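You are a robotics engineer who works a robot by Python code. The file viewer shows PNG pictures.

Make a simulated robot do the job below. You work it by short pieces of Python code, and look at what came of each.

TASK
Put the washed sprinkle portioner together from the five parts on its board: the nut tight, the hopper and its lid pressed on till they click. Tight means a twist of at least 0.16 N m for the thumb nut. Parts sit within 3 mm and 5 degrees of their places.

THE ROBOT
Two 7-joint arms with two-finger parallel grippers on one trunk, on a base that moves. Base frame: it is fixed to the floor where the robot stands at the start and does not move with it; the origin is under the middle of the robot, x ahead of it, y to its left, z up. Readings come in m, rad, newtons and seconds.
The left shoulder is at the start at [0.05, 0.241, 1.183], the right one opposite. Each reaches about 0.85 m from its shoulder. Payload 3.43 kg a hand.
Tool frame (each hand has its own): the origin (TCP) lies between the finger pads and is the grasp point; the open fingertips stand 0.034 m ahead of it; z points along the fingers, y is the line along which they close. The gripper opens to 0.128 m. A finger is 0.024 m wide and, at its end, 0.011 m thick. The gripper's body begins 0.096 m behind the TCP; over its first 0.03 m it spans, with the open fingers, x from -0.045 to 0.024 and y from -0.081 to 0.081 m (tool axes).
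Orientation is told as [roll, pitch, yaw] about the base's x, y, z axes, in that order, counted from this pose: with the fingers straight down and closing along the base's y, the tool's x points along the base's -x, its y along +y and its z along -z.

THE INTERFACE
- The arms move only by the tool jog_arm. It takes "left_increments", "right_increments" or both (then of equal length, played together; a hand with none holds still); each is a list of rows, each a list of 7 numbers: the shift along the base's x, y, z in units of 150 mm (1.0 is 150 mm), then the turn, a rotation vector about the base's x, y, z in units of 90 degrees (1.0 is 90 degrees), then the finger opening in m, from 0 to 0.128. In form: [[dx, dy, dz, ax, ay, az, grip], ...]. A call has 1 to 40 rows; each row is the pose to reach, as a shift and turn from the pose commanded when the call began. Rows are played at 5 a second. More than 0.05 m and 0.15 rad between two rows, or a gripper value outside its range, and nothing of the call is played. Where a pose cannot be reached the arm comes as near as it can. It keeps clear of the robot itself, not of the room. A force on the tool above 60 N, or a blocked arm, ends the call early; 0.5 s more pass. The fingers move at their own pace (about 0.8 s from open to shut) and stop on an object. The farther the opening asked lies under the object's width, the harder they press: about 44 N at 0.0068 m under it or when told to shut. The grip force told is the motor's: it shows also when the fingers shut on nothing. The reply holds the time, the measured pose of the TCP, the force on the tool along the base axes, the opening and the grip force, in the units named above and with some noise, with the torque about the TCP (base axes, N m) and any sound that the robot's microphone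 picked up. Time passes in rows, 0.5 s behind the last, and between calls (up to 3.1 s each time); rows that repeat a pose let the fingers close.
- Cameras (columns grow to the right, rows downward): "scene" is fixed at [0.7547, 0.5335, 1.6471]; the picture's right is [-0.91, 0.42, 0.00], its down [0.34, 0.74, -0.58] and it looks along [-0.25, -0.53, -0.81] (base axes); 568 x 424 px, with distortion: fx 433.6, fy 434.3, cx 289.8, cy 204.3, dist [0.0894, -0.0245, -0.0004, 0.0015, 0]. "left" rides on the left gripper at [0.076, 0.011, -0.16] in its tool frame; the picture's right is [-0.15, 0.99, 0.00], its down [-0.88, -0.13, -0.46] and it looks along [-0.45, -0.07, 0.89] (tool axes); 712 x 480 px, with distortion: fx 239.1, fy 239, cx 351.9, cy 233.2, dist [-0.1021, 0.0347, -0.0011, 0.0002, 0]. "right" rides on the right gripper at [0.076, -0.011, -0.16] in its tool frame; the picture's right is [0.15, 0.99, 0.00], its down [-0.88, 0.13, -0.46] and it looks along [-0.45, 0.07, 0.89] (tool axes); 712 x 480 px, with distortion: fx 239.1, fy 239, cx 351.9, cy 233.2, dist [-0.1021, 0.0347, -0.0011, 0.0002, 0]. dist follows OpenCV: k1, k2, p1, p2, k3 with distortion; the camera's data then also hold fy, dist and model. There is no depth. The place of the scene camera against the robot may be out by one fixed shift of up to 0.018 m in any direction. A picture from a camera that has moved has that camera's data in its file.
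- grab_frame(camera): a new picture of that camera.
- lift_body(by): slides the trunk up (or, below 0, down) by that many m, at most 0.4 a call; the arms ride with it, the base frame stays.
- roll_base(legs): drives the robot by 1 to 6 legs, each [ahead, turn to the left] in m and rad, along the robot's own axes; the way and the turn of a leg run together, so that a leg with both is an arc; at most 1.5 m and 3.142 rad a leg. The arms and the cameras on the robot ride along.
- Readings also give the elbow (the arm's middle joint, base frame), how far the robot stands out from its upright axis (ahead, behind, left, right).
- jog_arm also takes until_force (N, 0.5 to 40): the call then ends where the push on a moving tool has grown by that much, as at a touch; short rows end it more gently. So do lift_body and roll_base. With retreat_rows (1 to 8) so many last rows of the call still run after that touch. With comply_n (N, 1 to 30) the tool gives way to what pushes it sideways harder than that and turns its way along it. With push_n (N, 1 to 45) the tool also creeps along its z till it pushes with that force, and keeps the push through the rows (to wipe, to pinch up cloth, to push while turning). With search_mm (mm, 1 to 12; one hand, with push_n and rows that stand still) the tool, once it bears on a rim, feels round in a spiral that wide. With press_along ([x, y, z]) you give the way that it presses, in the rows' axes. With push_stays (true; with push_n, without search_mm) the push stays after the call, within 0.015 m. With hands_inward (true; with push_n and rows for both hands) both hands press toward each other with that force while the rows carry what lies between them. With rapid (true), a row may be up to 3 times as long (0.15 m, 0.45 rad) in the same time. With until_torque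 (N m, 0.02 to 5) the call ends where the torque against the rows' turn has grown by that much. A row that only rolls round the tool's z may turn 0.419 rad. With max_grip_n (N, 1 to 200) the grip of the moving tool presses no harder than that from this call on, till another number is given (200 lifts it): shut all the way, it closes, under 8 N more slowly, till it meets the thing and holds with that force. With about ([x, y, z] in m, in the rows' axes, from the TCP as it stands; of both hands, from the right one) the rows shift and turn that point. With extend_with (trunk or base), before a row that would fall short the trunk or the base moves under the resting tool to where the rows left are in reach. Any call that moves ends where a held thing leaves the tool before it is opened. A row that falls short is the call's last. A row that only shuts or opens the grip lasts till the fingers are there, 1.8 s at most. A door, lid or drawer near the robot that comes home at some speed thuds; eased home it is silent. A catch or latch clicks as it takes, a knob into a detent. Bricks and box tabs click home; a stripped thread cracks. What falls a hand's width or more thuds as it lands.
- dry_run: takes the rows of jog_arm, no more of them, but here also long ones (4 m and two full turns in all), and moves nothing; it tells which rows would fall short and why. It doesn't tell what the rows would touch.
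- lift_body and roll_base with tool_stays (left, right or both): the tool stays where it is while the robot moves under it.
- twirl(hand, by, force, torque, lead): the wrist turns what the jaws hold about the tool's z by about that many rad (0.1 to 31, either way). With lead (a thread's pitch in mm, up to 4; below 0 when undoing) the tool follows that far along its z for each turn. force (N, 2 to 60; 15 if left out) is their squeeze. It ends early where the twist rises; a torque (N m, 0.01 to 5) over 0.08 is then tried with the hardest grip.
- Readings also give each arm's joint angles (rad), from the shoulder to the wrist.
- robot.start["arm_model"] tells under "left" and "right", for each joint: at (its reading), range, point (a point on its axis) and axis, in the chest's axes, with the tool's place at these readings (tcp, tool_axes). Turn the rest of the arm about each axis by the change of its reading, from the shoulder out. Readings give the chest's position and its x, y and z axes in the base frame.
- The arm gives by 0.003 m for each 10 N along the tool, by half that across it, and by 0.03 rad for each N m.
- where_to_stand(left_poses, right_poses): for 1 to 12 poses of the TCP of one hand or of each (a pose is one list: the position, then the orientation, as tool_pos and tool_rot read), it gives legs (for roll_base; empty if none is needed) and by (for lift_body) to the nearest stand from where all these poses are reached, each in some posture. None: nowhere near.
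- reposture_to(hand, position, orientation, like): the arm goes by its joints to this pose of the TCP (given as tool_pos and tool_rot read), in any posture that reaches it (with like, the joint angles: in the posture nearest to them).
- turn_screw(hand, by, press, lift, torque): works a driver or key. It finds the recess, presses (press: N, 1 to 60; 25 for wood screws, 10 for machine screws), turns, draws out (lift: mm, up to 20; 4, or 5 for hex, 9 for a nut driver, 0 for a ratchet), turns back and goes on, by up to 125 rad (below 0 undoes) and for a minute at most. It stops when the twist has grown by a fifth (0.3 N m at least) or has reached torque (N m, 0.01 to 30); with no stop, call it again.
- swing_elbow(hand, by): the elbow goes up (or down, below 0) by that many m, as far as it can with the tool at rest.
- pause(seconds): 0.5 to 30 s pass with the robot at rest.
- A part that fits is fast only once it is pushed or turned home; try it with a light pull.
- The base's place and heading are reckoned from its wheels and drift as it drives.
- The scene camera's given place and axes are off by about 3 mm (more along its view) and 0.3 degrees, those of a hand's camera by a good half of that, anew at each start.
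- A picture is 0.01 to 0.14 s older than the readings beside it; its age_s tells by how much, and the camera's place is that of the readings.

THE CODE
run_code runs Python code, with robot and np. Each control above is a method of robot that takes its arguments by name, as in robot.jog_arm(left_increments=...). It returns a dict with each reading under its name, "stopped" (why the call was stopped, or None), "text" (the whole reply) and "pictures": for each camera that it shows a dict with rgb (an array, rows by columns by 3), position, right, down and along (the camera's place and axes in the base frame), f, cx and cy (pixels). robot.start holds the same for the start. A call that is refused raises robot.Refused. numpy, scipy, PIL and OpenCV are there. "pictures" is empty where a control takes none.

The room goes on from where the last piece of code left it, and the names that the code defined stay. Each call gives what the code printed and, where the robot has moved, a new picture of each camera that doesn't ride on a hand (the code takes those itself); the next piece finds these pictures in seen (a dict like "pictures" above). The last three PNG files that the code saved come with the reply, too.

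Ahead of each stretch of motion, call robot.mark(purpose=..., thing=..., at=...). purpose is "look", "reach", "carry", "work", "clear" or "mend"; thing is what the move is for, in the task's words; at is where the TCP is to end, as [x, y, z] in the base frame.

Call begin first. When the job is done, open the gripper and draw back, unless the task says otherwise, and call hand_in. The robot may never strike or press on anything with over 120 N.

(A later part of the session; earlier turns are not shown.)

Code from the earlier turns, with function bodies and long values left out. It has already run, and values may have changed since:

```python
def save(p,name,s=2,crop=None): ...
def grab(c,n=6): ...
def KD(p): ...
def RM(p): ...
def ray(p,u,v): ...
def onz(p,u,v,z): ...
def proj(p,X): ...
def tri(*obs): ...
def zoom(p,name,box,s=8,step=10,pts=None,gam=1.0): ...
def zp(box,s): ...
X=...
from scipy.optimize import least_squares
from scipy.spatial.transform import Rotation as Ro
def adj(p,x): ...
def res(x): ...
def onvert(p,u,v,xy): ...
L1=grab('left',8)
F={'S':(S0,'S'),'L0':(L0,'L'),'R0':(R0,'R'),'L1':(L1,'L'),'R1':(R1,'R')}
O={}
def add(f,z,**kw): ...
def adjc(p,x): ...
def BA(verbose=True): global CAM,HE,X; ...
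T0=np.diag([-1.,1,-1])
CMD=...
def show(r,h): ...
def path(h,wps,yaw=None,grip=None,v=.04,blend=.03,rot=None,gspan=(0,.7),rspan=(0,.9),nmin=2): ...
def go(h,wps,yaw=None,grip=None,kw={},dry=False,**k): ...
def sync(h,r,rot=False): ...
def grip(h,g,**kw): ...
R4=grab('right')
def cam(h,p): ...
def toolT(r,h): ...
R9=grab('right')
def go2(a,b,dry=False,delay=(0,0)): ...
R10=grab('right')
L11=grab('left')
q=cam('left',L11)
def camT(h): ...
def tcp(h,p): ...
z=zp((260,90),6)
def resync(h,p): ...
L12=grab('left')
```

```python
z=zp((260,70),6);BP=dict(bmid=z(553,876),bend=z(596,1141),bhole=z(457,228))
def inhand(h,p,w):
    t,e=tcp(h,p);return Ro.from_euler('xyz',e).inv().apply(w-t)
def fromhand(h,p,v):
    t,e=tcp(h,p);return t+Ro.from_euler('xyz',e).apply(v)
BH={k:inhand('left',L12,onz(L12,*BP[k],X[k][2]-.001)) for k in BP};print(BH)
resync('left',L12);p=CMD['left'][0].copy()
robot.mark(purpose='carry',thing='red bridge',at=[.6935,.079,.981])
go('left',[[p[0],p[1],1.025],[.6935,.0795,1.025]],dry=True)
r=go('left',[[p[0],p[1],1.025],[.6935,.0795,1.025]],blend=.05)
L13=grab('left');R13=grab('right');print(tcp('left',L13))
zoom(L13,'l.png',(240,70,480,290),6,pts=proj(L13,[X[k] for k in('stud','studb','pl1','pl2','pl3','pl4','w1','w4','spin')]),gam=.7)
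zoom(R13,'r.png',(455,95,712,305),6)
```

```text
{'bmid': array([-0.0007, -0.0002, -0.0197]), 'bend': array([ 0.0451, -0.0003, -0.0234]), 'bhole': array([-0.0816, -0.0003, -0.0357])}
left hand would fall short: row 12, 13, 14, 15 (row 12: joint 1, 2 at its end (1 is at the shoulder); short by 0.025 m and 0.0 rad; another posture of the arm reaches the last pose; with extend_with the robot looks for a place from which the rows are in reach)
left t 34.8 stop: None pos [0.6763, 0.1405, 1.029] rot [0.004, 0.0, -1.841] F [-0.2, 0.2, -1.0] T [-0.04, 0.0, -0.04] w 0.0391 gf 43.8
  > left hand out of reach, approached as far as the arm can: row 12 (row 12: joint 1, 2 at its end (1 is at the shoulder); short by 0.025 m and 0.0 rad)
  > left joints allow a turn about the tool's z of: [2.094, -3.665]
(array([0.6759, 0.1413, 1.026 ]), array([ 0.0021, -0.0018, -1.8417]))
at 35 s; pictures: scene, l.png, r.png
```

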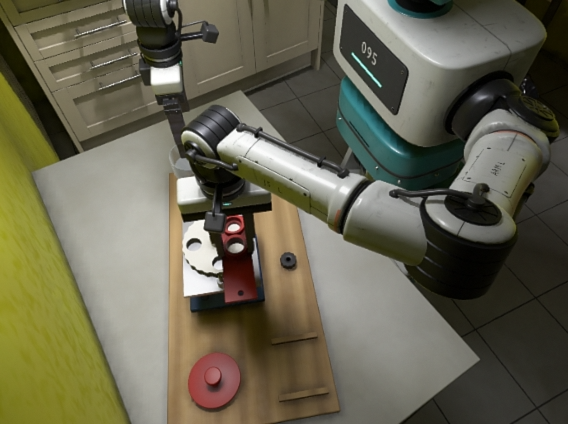

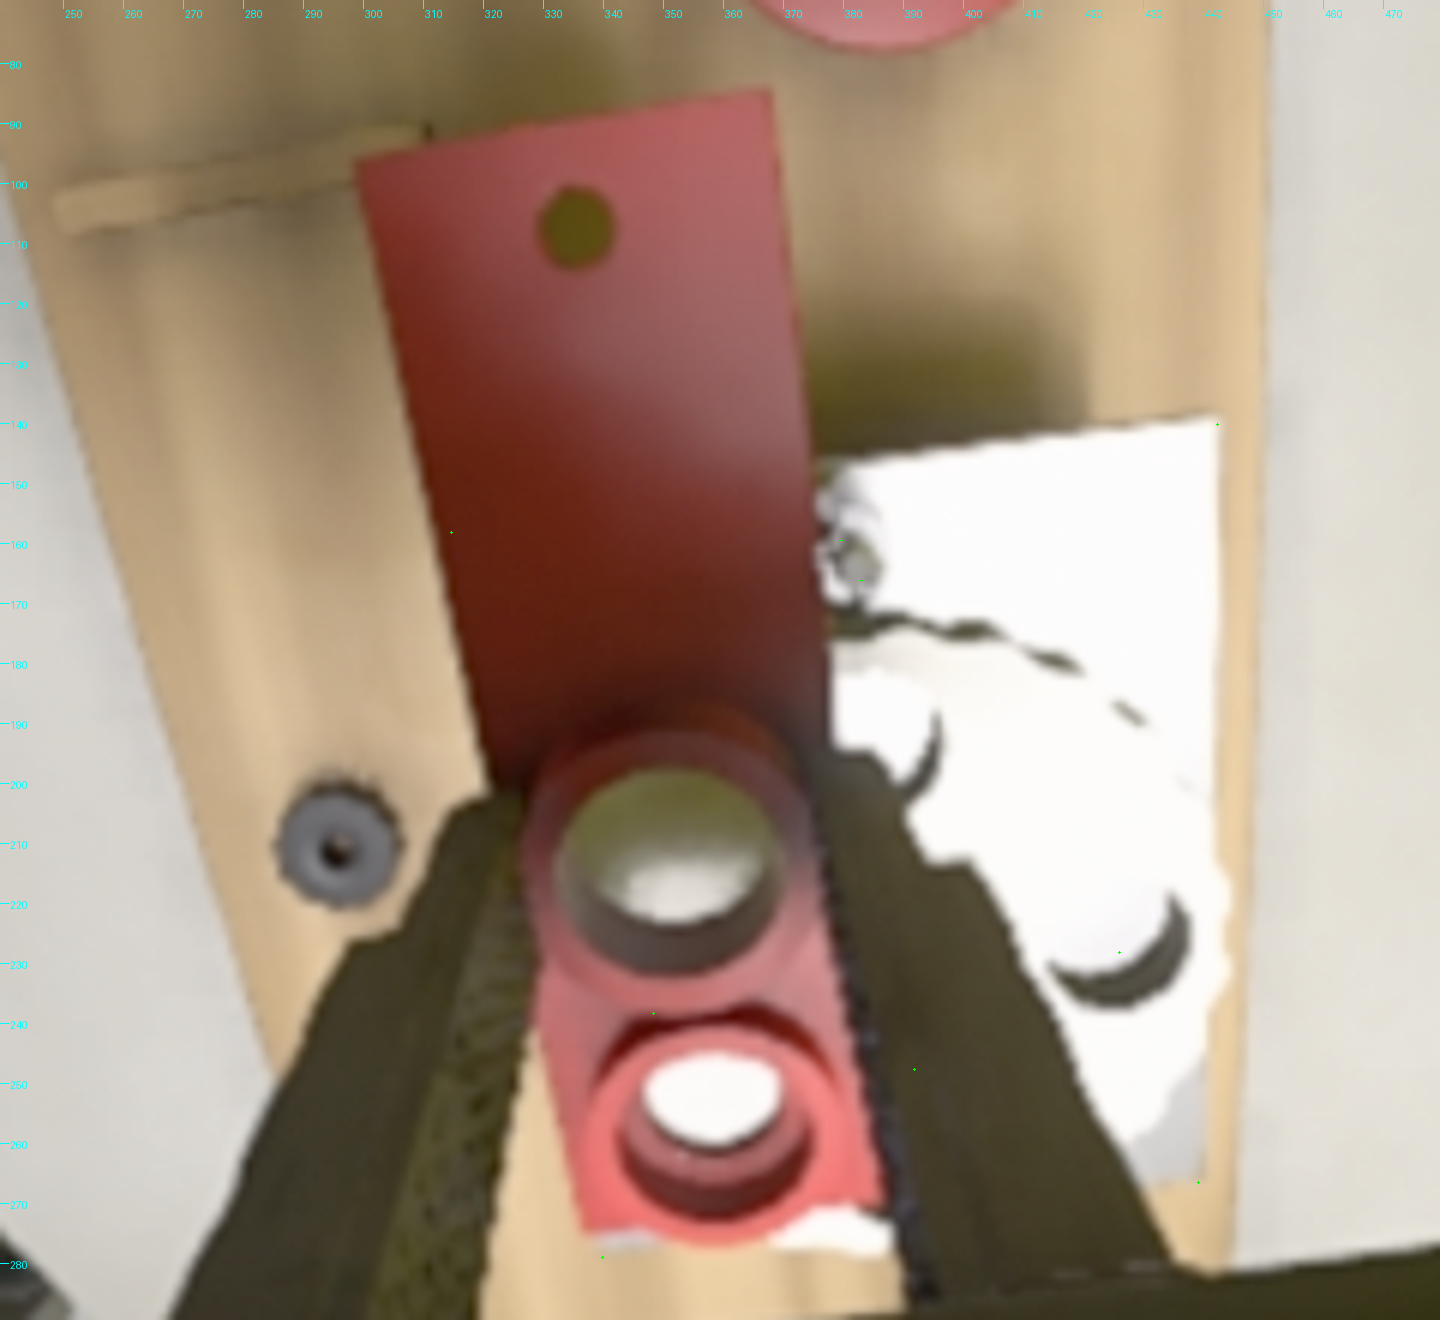

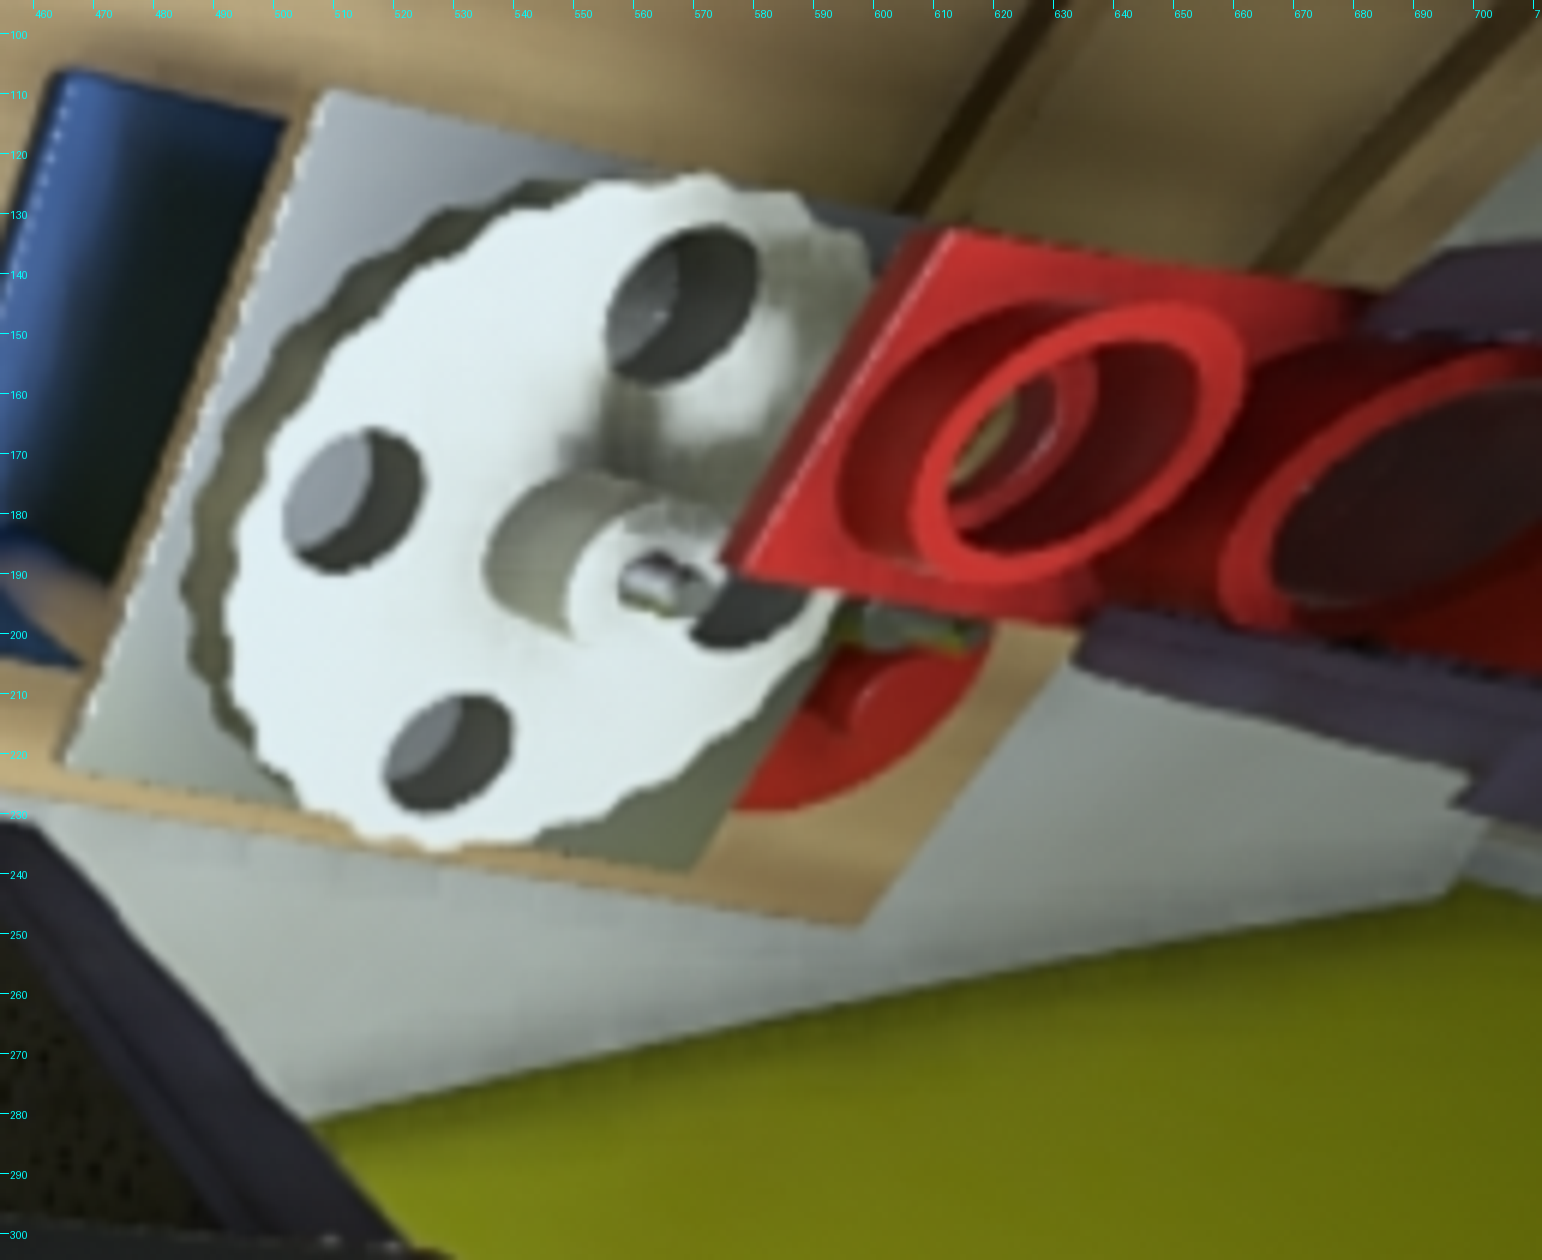

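```python
print(r['text'])
AM=robot.start['arm_model']
def fk(h,q,full=False):
    m=AM[h];R=np.eye(3);t=np.zeros(3);pts=[]
    for i in range(7):
        a=np.array(m['axis'][i]);p=np.array(m['point'][i]);pts.append(R@p+t)
        Ri=Ro.from_rotvec(a/np.linalg.norm(a)*(q[i]-m['at'][i])).as_matrix()
        t=R@(p-Ri@p)+t;R=R@Ri
    o=(R@np.array(m['tcp'])+t,R@np.array(m['tool_axes']).T)
    return o+(pts,) if full else o
CH=np.array([.213,0,1.183])
def ik(h,pos,yaw,q0,head=0,w=.002,mar=.03):
    Rz=Ro.from_euler('z',-head).as_matrix();P=Rz@(np.array(pos)-CH);Rt=Rz@Ro.from_euler('z',yaw).as_matrix()@T0
    lo,hi=np.array(AM[h]['range']).T;lo=lo+mar;hi=hi-mar
    def f(q):
        p,R=fk(h,q);return np.r_[p-P,.2*Ro.from_matrix(R@Rt.T).as_rotvec(),w*(q-q0)]
    s=least_squares(f,np.clip(q0,lo+1e-3,hi-1e-3),bounds=(lo,hi));return s.x,np.linalg.norm(s.fun[:6])
qL=np.array(r['left_joint angles']);qR=np.array(r['right_joint angles'])
print(fk('left',qL)[0]+CH)
for head in(-.2,-.25,-.3,-.35):
    print(head,'L',[round(ik('left',p,y,qL,head)[1],4) for p,y in[((.694,.079,1.025),-1.84),((.694,.079,.98),-1.84),((.564,.114,.846),-.27),((.681,.034,1.14),-1),((.681,.034,1.1),-1)]],
      'R',[(round(ik('right',p,y,qR,head)[1],4),round(ik('right',p,y,qR,head)[0][3],2)) for p,y in[((.694,.079,1.0),-.27),((.681,.034,1.1),-.27)]])
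for q0 in([1.4,.2,-1.3,1.3,-1.4,1.7,0],[1.4,.2,1.3,1.3,1.4,1.7,0],[1.4,.2,-1.3,1.3,1.7,-1.7,-1],[1.4,.2,1.3,1.3,-1.7,-1.7,-1]):
    print(ik('left',(.694,.079,1.1),-1.84,np.array(q0)))
```

```text
t: 34.8
left_tool_pos: [0.6763, 0.1405, 1.029]
left_tool_rot: [0.004, 0.0, -1.841]
left_contact_force: [-0.2, 0.2, -1.0]
left_torque: [-0.04, 0.0, -0.04]
left_grip_width: 0.0391
left_gripper_force: 43.8
left_joint angles: [-1.162, 2.559, 1.29, 1.709, 1.899, -1.478, -0.773]
left_elbow: [0.5123, 0.396, 1.2834]
left hand out of reach, approached as far as the arm can: row 12 (row 12: joint 1, 2 at its end (1 is at the shoulder); short by 0.025 m and 0.0 rad)
right_tool_pos: [0.6744, -0.1538, 1.0403]
right_tool_rot: [0.0, 0.007, -0.254]
right_contact_force: [0.7, -0.4, -0.3]
right_torque: [0.02, 0.0, -0.01]
right_grip_width: 0.1206
right_gripper_force: 0.0
right_joint angles: [1.719, 0.616, -1.473, 1.695, -1.421, 1.74, -1.798]
right_elbow: [0.5199, -0.4069, 1.2244]
left joints allow a turn about the tool's z of: [2.094, -3.665]
trunk travel left (down, up): [-0.354, 0.047]
robot x, y, heading: [0.2124, -0.0007, -0.005]
stands out: [0.531, 0.28, 0.463, 0.467]
chest position: [0.2131, 0.001, 1.1835]
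chest axes: [[1.0, -0.0048, 0.0001], [0.0048, 1.0, -0.0001], [-0.0001, 0.0001, 1.0]]
[0.6751 0.1426 1.0286]
-0.2 L [np.float64(0.0), np.float64(0.0), np.float64(0.0022), np.float64(0.0181), np.float64(0.0133)] R [(np.float64(0.0063), np.float64(0.84)), (np.float64(0.0001), np.float64(0.91))]
-0.25 L [np.float64(0.0), np.float64(0.0), np.float64(0.0001), np.float64(0.0037), np.float64(0.0001)] R [(np.float64(0.0175), np.float64(0.9)), (np.float64(0.0001), np.float64(0.82))]
-0.3 L [np.float64(0.0), np.float64(0.0), np.float64(0.0001), np.float64(0.0), np.float64(0.0)] R [(np.float64(0.0287), np.float64(0.95)), (np.float64(0.007), np.float64(0.82))]
-0.35 L [np.float64(0.0), np.float64(0.0), np.float64(0.0001), np.float64(0.0), np.float64(0.0)] R [(np.float64(0.0399), np.float64(1.0)), (np.float64(0.0175), np.float64(0.87))]
(array([ 1.7971,  0.3565, -1.4033,  1.439 , -1.3862,  1.8393,  2.4268]), np.float64(6.79395487877913e-05))
(array([ 1.9918, -0.3714,  2.5356,  0.3567,  0.7595,  1.9771,  1.4727]), np.float64(0.08900898487951714))
(array([ 1.7074,  0.3365, -1.2711,  1.4391,  1.6597, -1.9276, -0.7017]), np.float64(1.1399718581812603e-05))
(array([ 1.9915, -0.3714,  2.5356,  0.3559, -2.3825, -1.9771, -1.6682]), np.float64(0.0889875344130759))
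at 35 s; pictures: none, as the robot has not moved
```

```python
for st in[(.676,.145,1.12),(.65,.25,1.12),(.62,.33,1.12)]:
    qa,e=ik('left',st,-1.84,qL)
    for q0 in([1.7,.34,-1.27,1.44,1.66,-1.9,-.7],[2.1,.3,-1.8,1.44,1.3,-1.7,-.7]):
        qb,e2=ik('left',(.694,.079,1.1),-1.84,np.array(q0));print(st,qa,qb,round(e,4),round(e2,4))
        for t in np.linspace(0,1,7)[1:-1]:
            p,R=fk('left',qa+(qb-qa)*t);print('   ',p+CH,R[:,2])
S13=grab('scene');zoom(S13,'s.png',(300,60,568,330),4,20)
save(R13,'r.png',2);save(L13,'l.png',2)
```

```text
(0.676, 0.145, 1.12) [-1.1219  2.5356  1.5049  1.6267  1.9494 -1.7044 -0.7995] [ 1.7111  0.3375 -1.2765  1.4392  1.6637 -1.9239 -0.702 ] 0.009 0.0
    [0.6754 0.3731 1.1793] [ 0.1495  0.0903 -0.9846]
    [0.6108 0.5096 1.1461] [ 0.1715 -0.0611 -0.9833]
    [0.6046 0.4986 1.0487] [ 0.1501 -0.3627 -0.9197]
    [0.6631 0.3651 1.0042] [ 0.0079 -0.5566 -0.8307]
    [0.7002 0.1961 1.0409] [-0.1432 -0.4349 -0.889 ]
(0.676, 0.145, 1.12) [-1.1219  2.5356  1.5049  1.6267  1.9494 -1.7044 -0.7995] [ 1.9024  0.3655 -1.5568  1.4392  1.8632 -1.7398 -0.7391] 0.009 0.0
    [0.6755 0.3705 1.1787] [ 0.1522  0.0686 -0.986 ]
    [0.6163 0.5    1.1437] [ 0.1971 -0.1178 -0.9733]
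    [0.6205 0.4751 1.0515] [ 0.1855 -0.4402 -0.8785]
    [0.6779 0.3286 1.0204] [ 0.0203 -0.6268 -0.7789]
    [0.6997 0.1636 1.0569] [-0.1478 -0.4745 -0.8678]
(0.65, 0.25, 1.12) [-0.982   2.2809  1.3463  1.7398  1.9822 -1.7326 -0.9704] [ 1.7111  0.3375 -1.2765  1.4392  1.6637 -1.9239 -0.702 ] 0.0 0.0
    [0.6287 0.4152 1.1449] [ 0.0884 -0.0138 -0.996 ]
    [0.591  0.4893 1.0947] [ 0.1247 -0.2179 -0.968 ]
    [0.6099 0.4457 1.022 ] [ 0.092  -0.4729 -0.8763]
    [0.6646 0.3173 1.0046] [-0.0518 -0.5827 -0.811 ]
    [0.6939 0.1739 1.0449] [-0.162  -0.4169 -0.8944]
(0.65, 0.25, 1.12) [-0.982   2.2809  1.3463  1.7398  1.9822 -1.7326 -0.9704] [ 1.9024  0.3655 -1.5568  1.4392  1.8632 -1.7398 -0.7391] 0.0 0.0
    [0.6293 0.4105 1.1436] [ 0.0917 -0.0423 -0.9949]
    [0.5982 0.4752 1.0932] [ 0.1456 -0.2794 -0.9491]
    [0.6248 0.418  1.0284] [ 0.1123 -0.5479 -0.8289]
    [0.6749 0.2798 1.0221] [-0.0538 -0.6453 -0.762 ]
    [0.6908 0.1429 1.0591] [-0.1722 -0.4501 -0.8762]
(0.62, 0.33, 1.12) [-0.9435  2.0405  1.349   1.8176  1.9289 -1.8311 -1.1078] [ 1.7111  0.3375 -1.2765  1.4392  1.6637 -1.9239 -0.702 ] 0.0 0.0
    [0.5904 0.444  1.1161] [ 0.0549 -0.0876 -0.9946]
    [0.5743 0.474  1.0595] [ 0.0848 -0.3123 -0.9462]
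    [0.6091 0.4101 1.0053] [ 0.0397 -0.5317 -0.846 ]
    [0.6626 0.2854 1.005 ] [-0.0972 -0.5902 -0.8014]
    [0.6886 0.158  1.0478] [-0.1745 -0.4014 -0.8991]
(0.62, 0.33, 1.12) [-0.9435  2.0405  1.349   1.8176  1.9289 -1.8311 -1.1078] [ 1.9024  0.3655 -1.5568  1.4392  1.8632 -1.7398 -0.7391] 0.0 0.0
    [0.5923 0.4367 1.1143] [ 0.0582 -0.12   -0.9911]
    [0.5835 0.4557 1.0594] [ 0.0999 -0.3747 -0.9217]
    [0.6234 0.3788 1.0147] [ 0.0475 -0.602  -0.7971]
    [0.6697 0.2466 1.0238] [-0.1098 -0.6445 -0.7567]
    [0.6836 0.1275 1.061 ] [-0.1885 -0.4278 -0.884 ]
at 35 s; pictures: s.png, r.png, l.png
```

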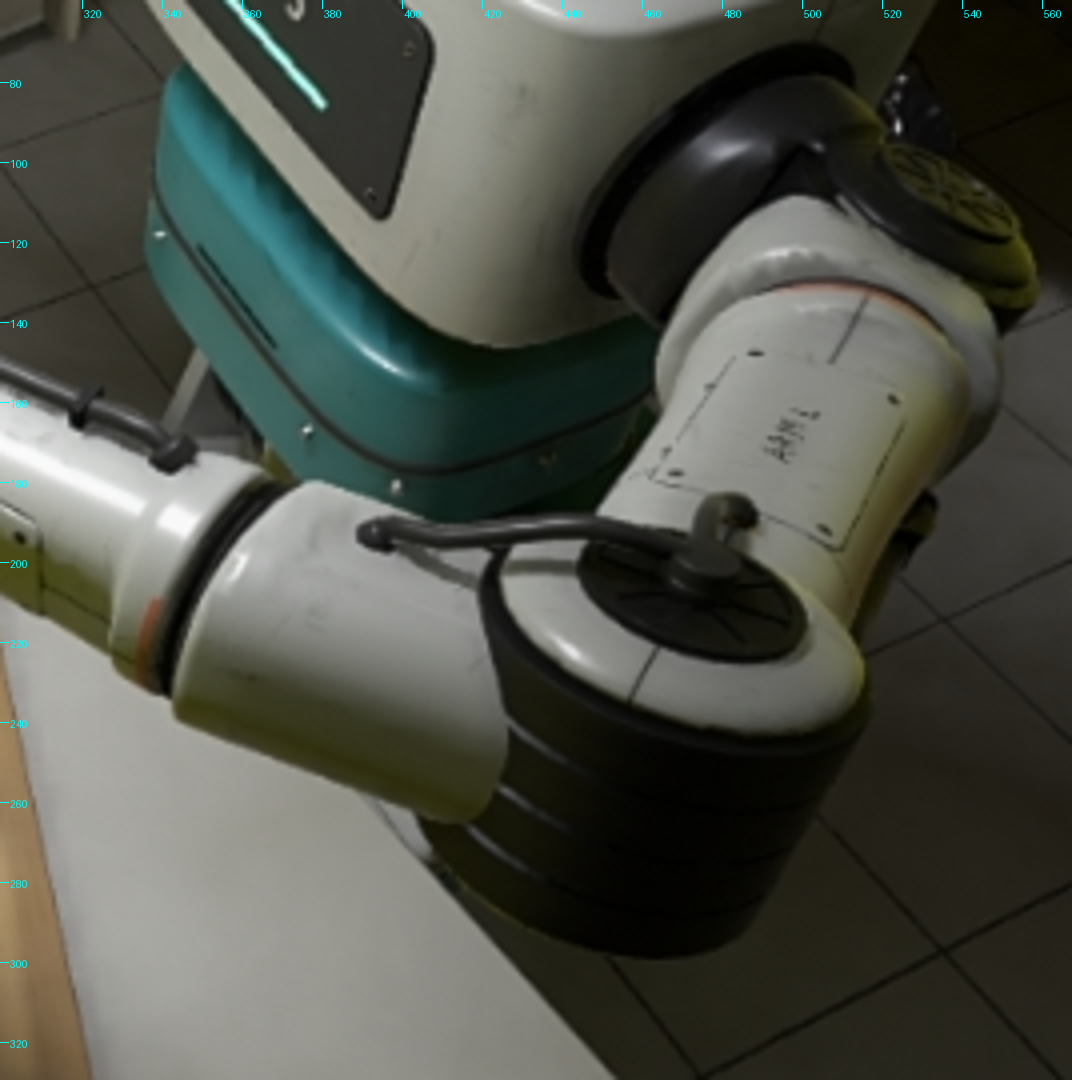

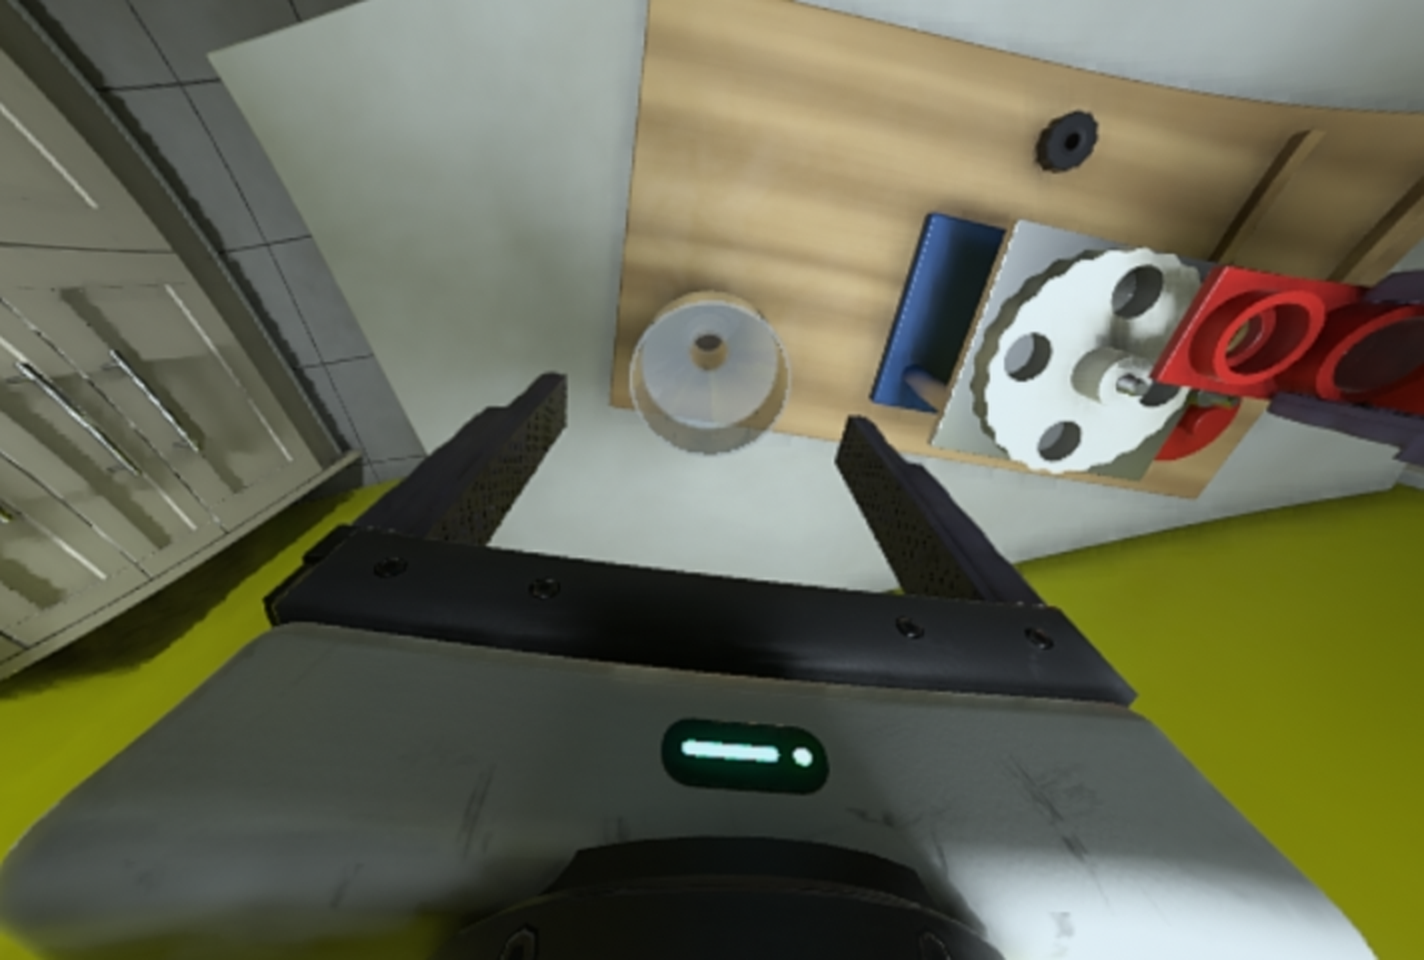

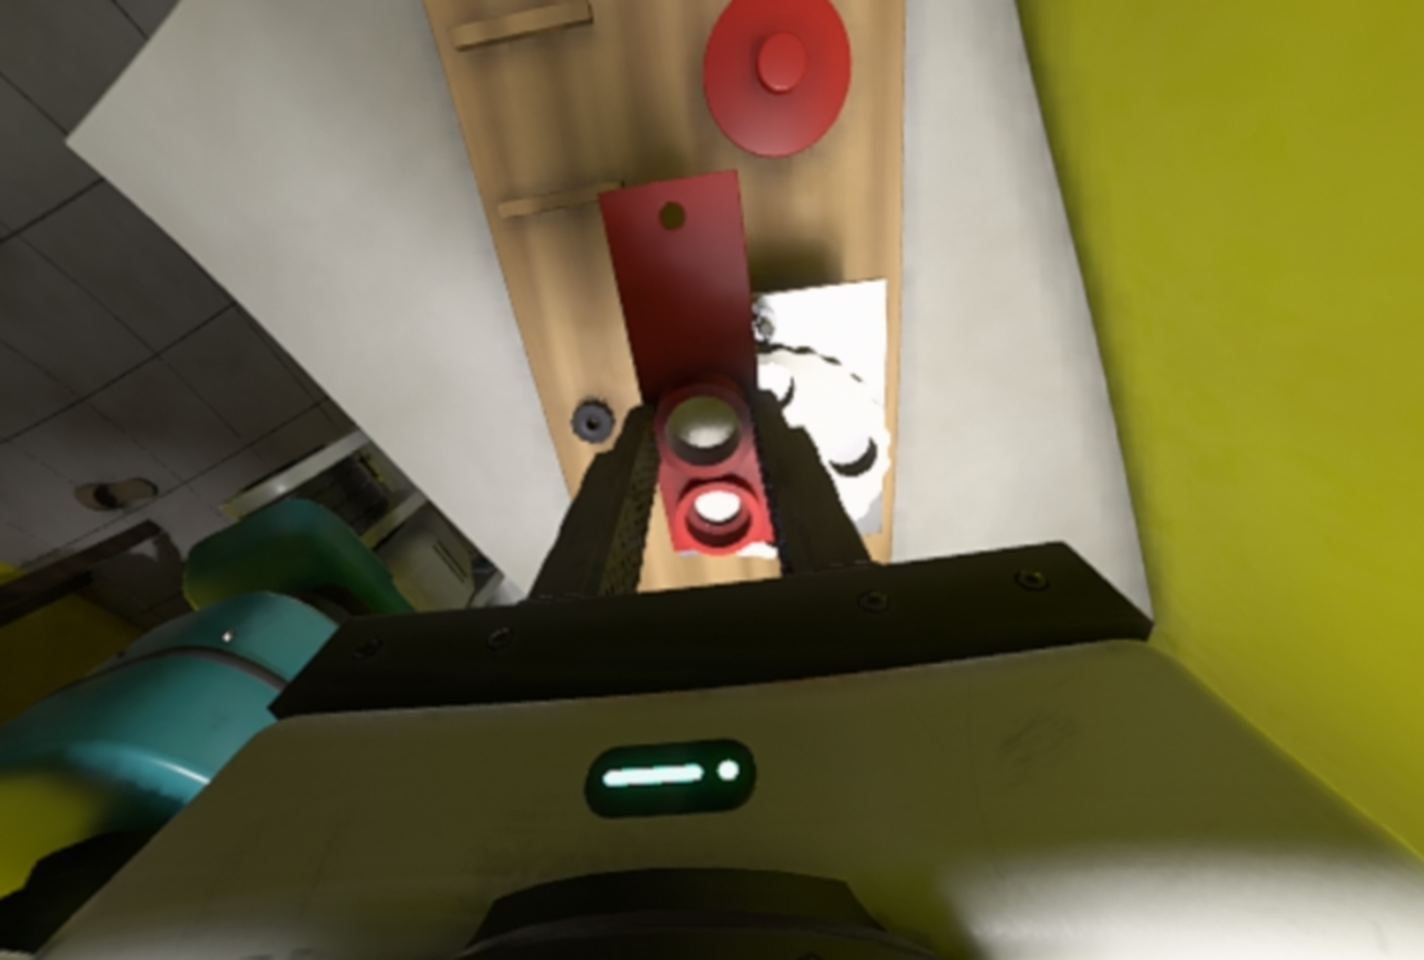

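```python
robot.mark(purpose='carry',thing='red bridge',at=[.6935,.079,.981])
r=robot.roll_base(legs=[[0.0,-0.24]],tool_stays='both');print(r['text'])
L14=grab('left');R14=grab('right');print(tcp('left',L14),tcp('right',R14))
zoom(L14,'l.png',(240,70,480,290),6,pts=proj(L14,[X[k] for k in('stud','studb','pl1','pl2','pl3','pl4','w1','w4','spin','nut')]),gam=.7)
zoom(R14,'r.png',(455,95,712,305),6,pts=proj(R14,[X[k] for k in('pl2','pl3','pl4','w1','w2','w4','spin')]))
```

```text
t: 37.6
left_tool_pos: [0.6762, 0.1405, 1.0274]
left_tool_rot: [0.004, -0.003, -1.845]
left_contact_force: [0.4, 0.0, -0.3]
left_torque: [-0.02, 0.02, 0.04]
left_grip_width: 0.0391
left_gripper_force: 44.5
left_joint angles: [-1.059, 2.194, 1.211, 1.957, 1.864, -1.518, -0.654]
left_elbow: [0.5452, 0.4143, 1.2709]
right_tool_pos: [0.6747, -0.1543, 1.0402]
right_tool_rot: [-0.006, 0.003, -0.254]
right_contact_force: [0.2, 0.4, -0.4]
right_torque: [0.0, -0.01, 0.01]
right_grip_width: 0.1206
right_gripper_force: 0.1
right_joint angles: [1.731, 0.255, -1.496, 1.407, -1.435, 1.716, -1.965]
right_elbow: [0.4815, -0.3734, 1.2321]
trunk travel left (down, up): [-0.354, 0.047]
robot x, y, heading: [0.2123, -0.0042, -0.244]
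stands out: [0.531, 0.28, 0.55, 0.361]
chest position: [0.2132, 0.001, 1.183]
chest axes: [[0.9703, -0.2419, 0.0001], [0.2419, 0.9703, -0.0001], [0.0, 0.0001, 1.0]]
(array([0.6762, 0.1416, 1.0265]), array([ 0.0029, -0.0026, -1.8471])) (array([ 0.6753, -0.154 ,  1.0404]), array([-0.0076,  0.0031, -0.2531]))
at 38 s; pictures: scene, l.png, r.png
```

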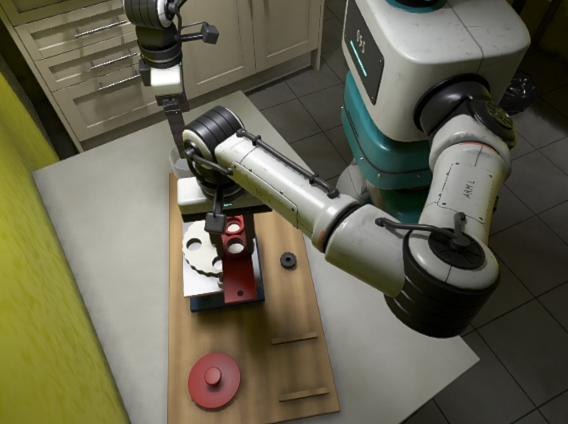

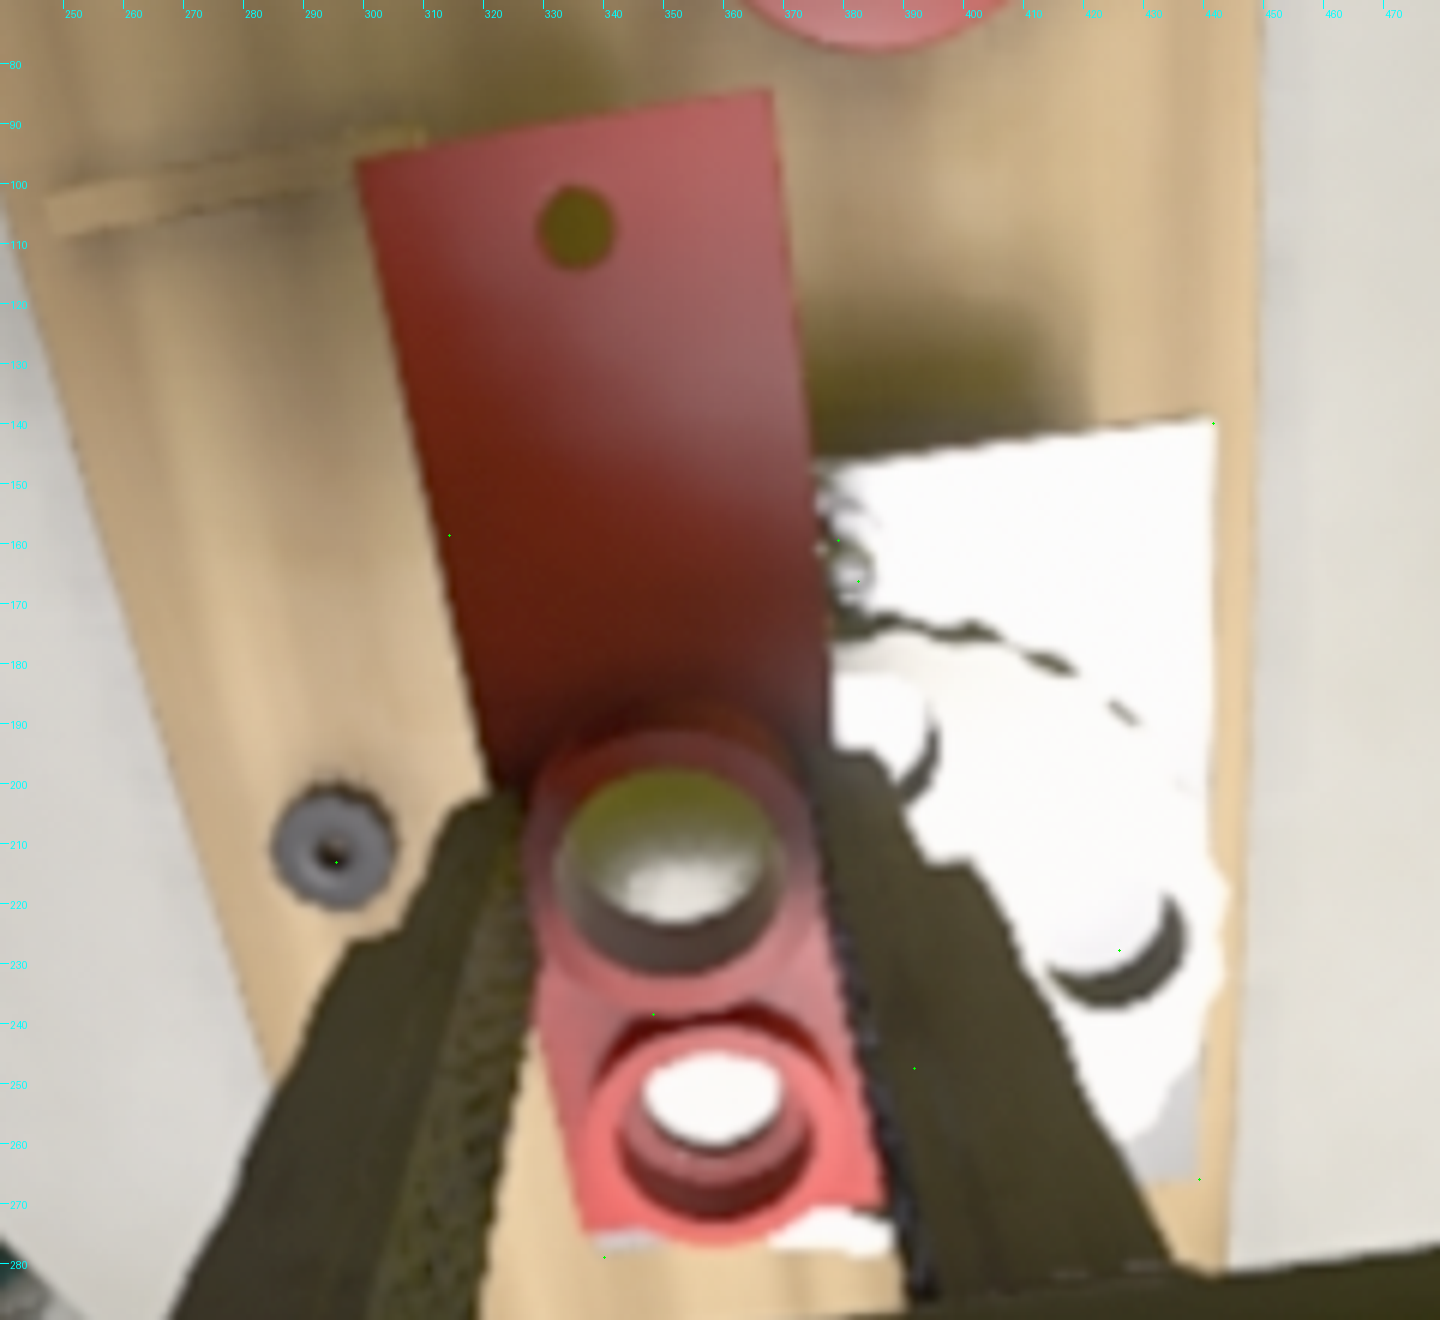

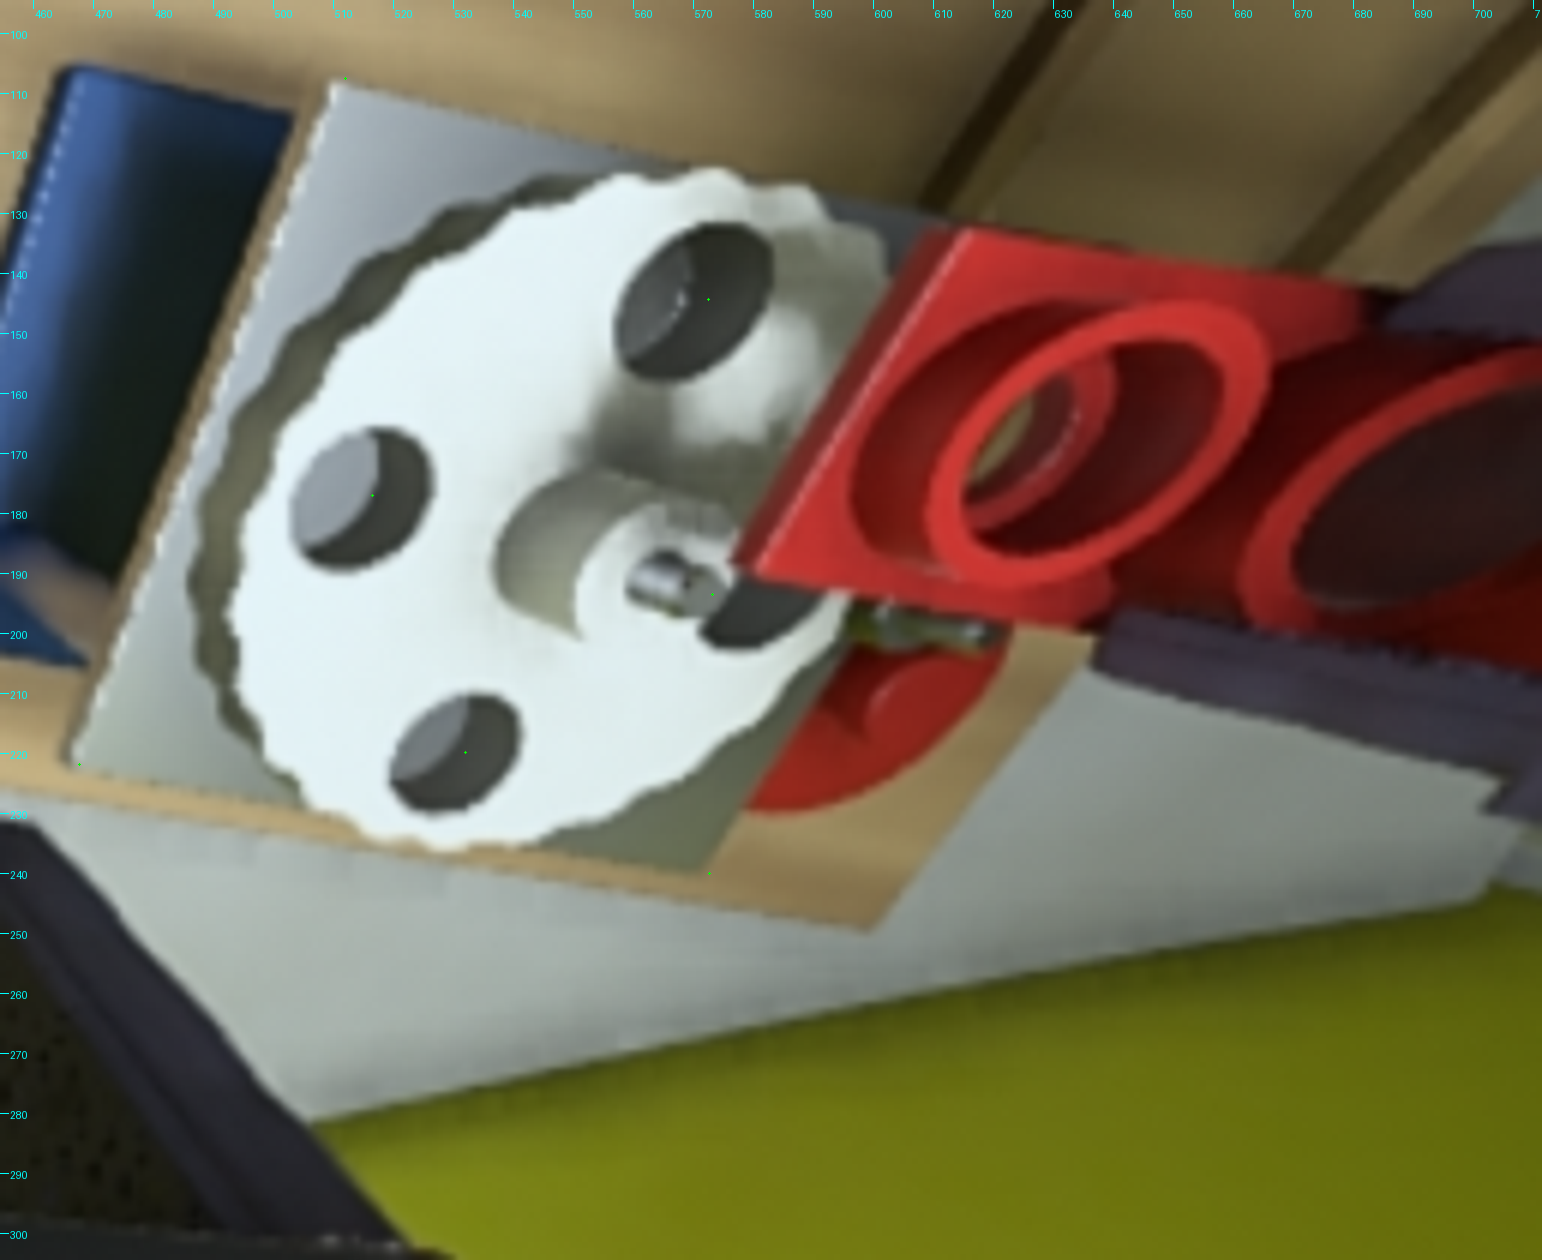

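```python
def go(h,wps,yaw=None,grip=None,kw={},dry=False,**k):
    rows,end=path(h,wps,yaw,grip,**k)
    t=robot.dry_run(**{h+'_increments':rows})['text']
    if dry: print(t);return
    if 'every row is in reach' not in t: raise Exception(t)
    r=robot.jog_arm(**{h+'_increments':rows},**kw);CMD[h]=end
    if r['stopped']: sync(h,r)
    show(r,h);return r
def resync(h,p,rot=False):
    t,e=tcp(h,p);CMD[h][0]=t
    if rot: CMD[h][1]=Ro.from_euler('xyz',e)
z=zp((240,70),6)
for k,uv in dict(stud=(850,570),pl4=(1216,415),pl3=(1197,1178),nut=(333,852),w4=(1112,940)).items(): print(k,onz(L14,*z(*uv),X[k][2])-X[k])
resync('left',L14,True);resync('right',R14,True)
r=go('left',[[.6932,.0790,1.025],[.6932,.0790,1.011]],yaw=-1.843,v=.02,blend=.008)
L15=grab('left');R15=grab('right');print(tcp('left',L15))
zoom(L15,'l.png',(240,70,480,290),6,pts=proj(L15,[X[k] for k in('stud','studb','pl1','pl2','pl3','pl4','w1','w4','spin','nut')]),gam=.8)
zoom(R15,'r.png',(455,95,712,305),6,pts=proj(R15,[X[k] for k in('pl2','pl3','pl4','w1','w2','w4','spin')]))
```

```text
stud [-0.0007  0.0023  0.    ]
pl4 [0.0008 0.0012 0.    ]
pl3 [-0.0005  0.0007  0.    ]
nut [0.0006 0.0031 0.    ]
w4 [-0.0007  0.0028  0.    ]
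left t 39.3 stop: None pos [0.6937, 0.0781, 1.0127] rot [0.004, -0.003, -1.845] F [-0.6, -0.4, 0.2] T [-0.02, 0.0, -0.01] w 0.0391 gf 44.5
  > left joints allow a turn about the tool's z of: [2.269, -3.665]
(array([0.6937, 0.08  , 1.0123]), array([ 0.0029, -0.0039, -1.8492]))
at 39 s; pictures: scene, l.png, r.png
```

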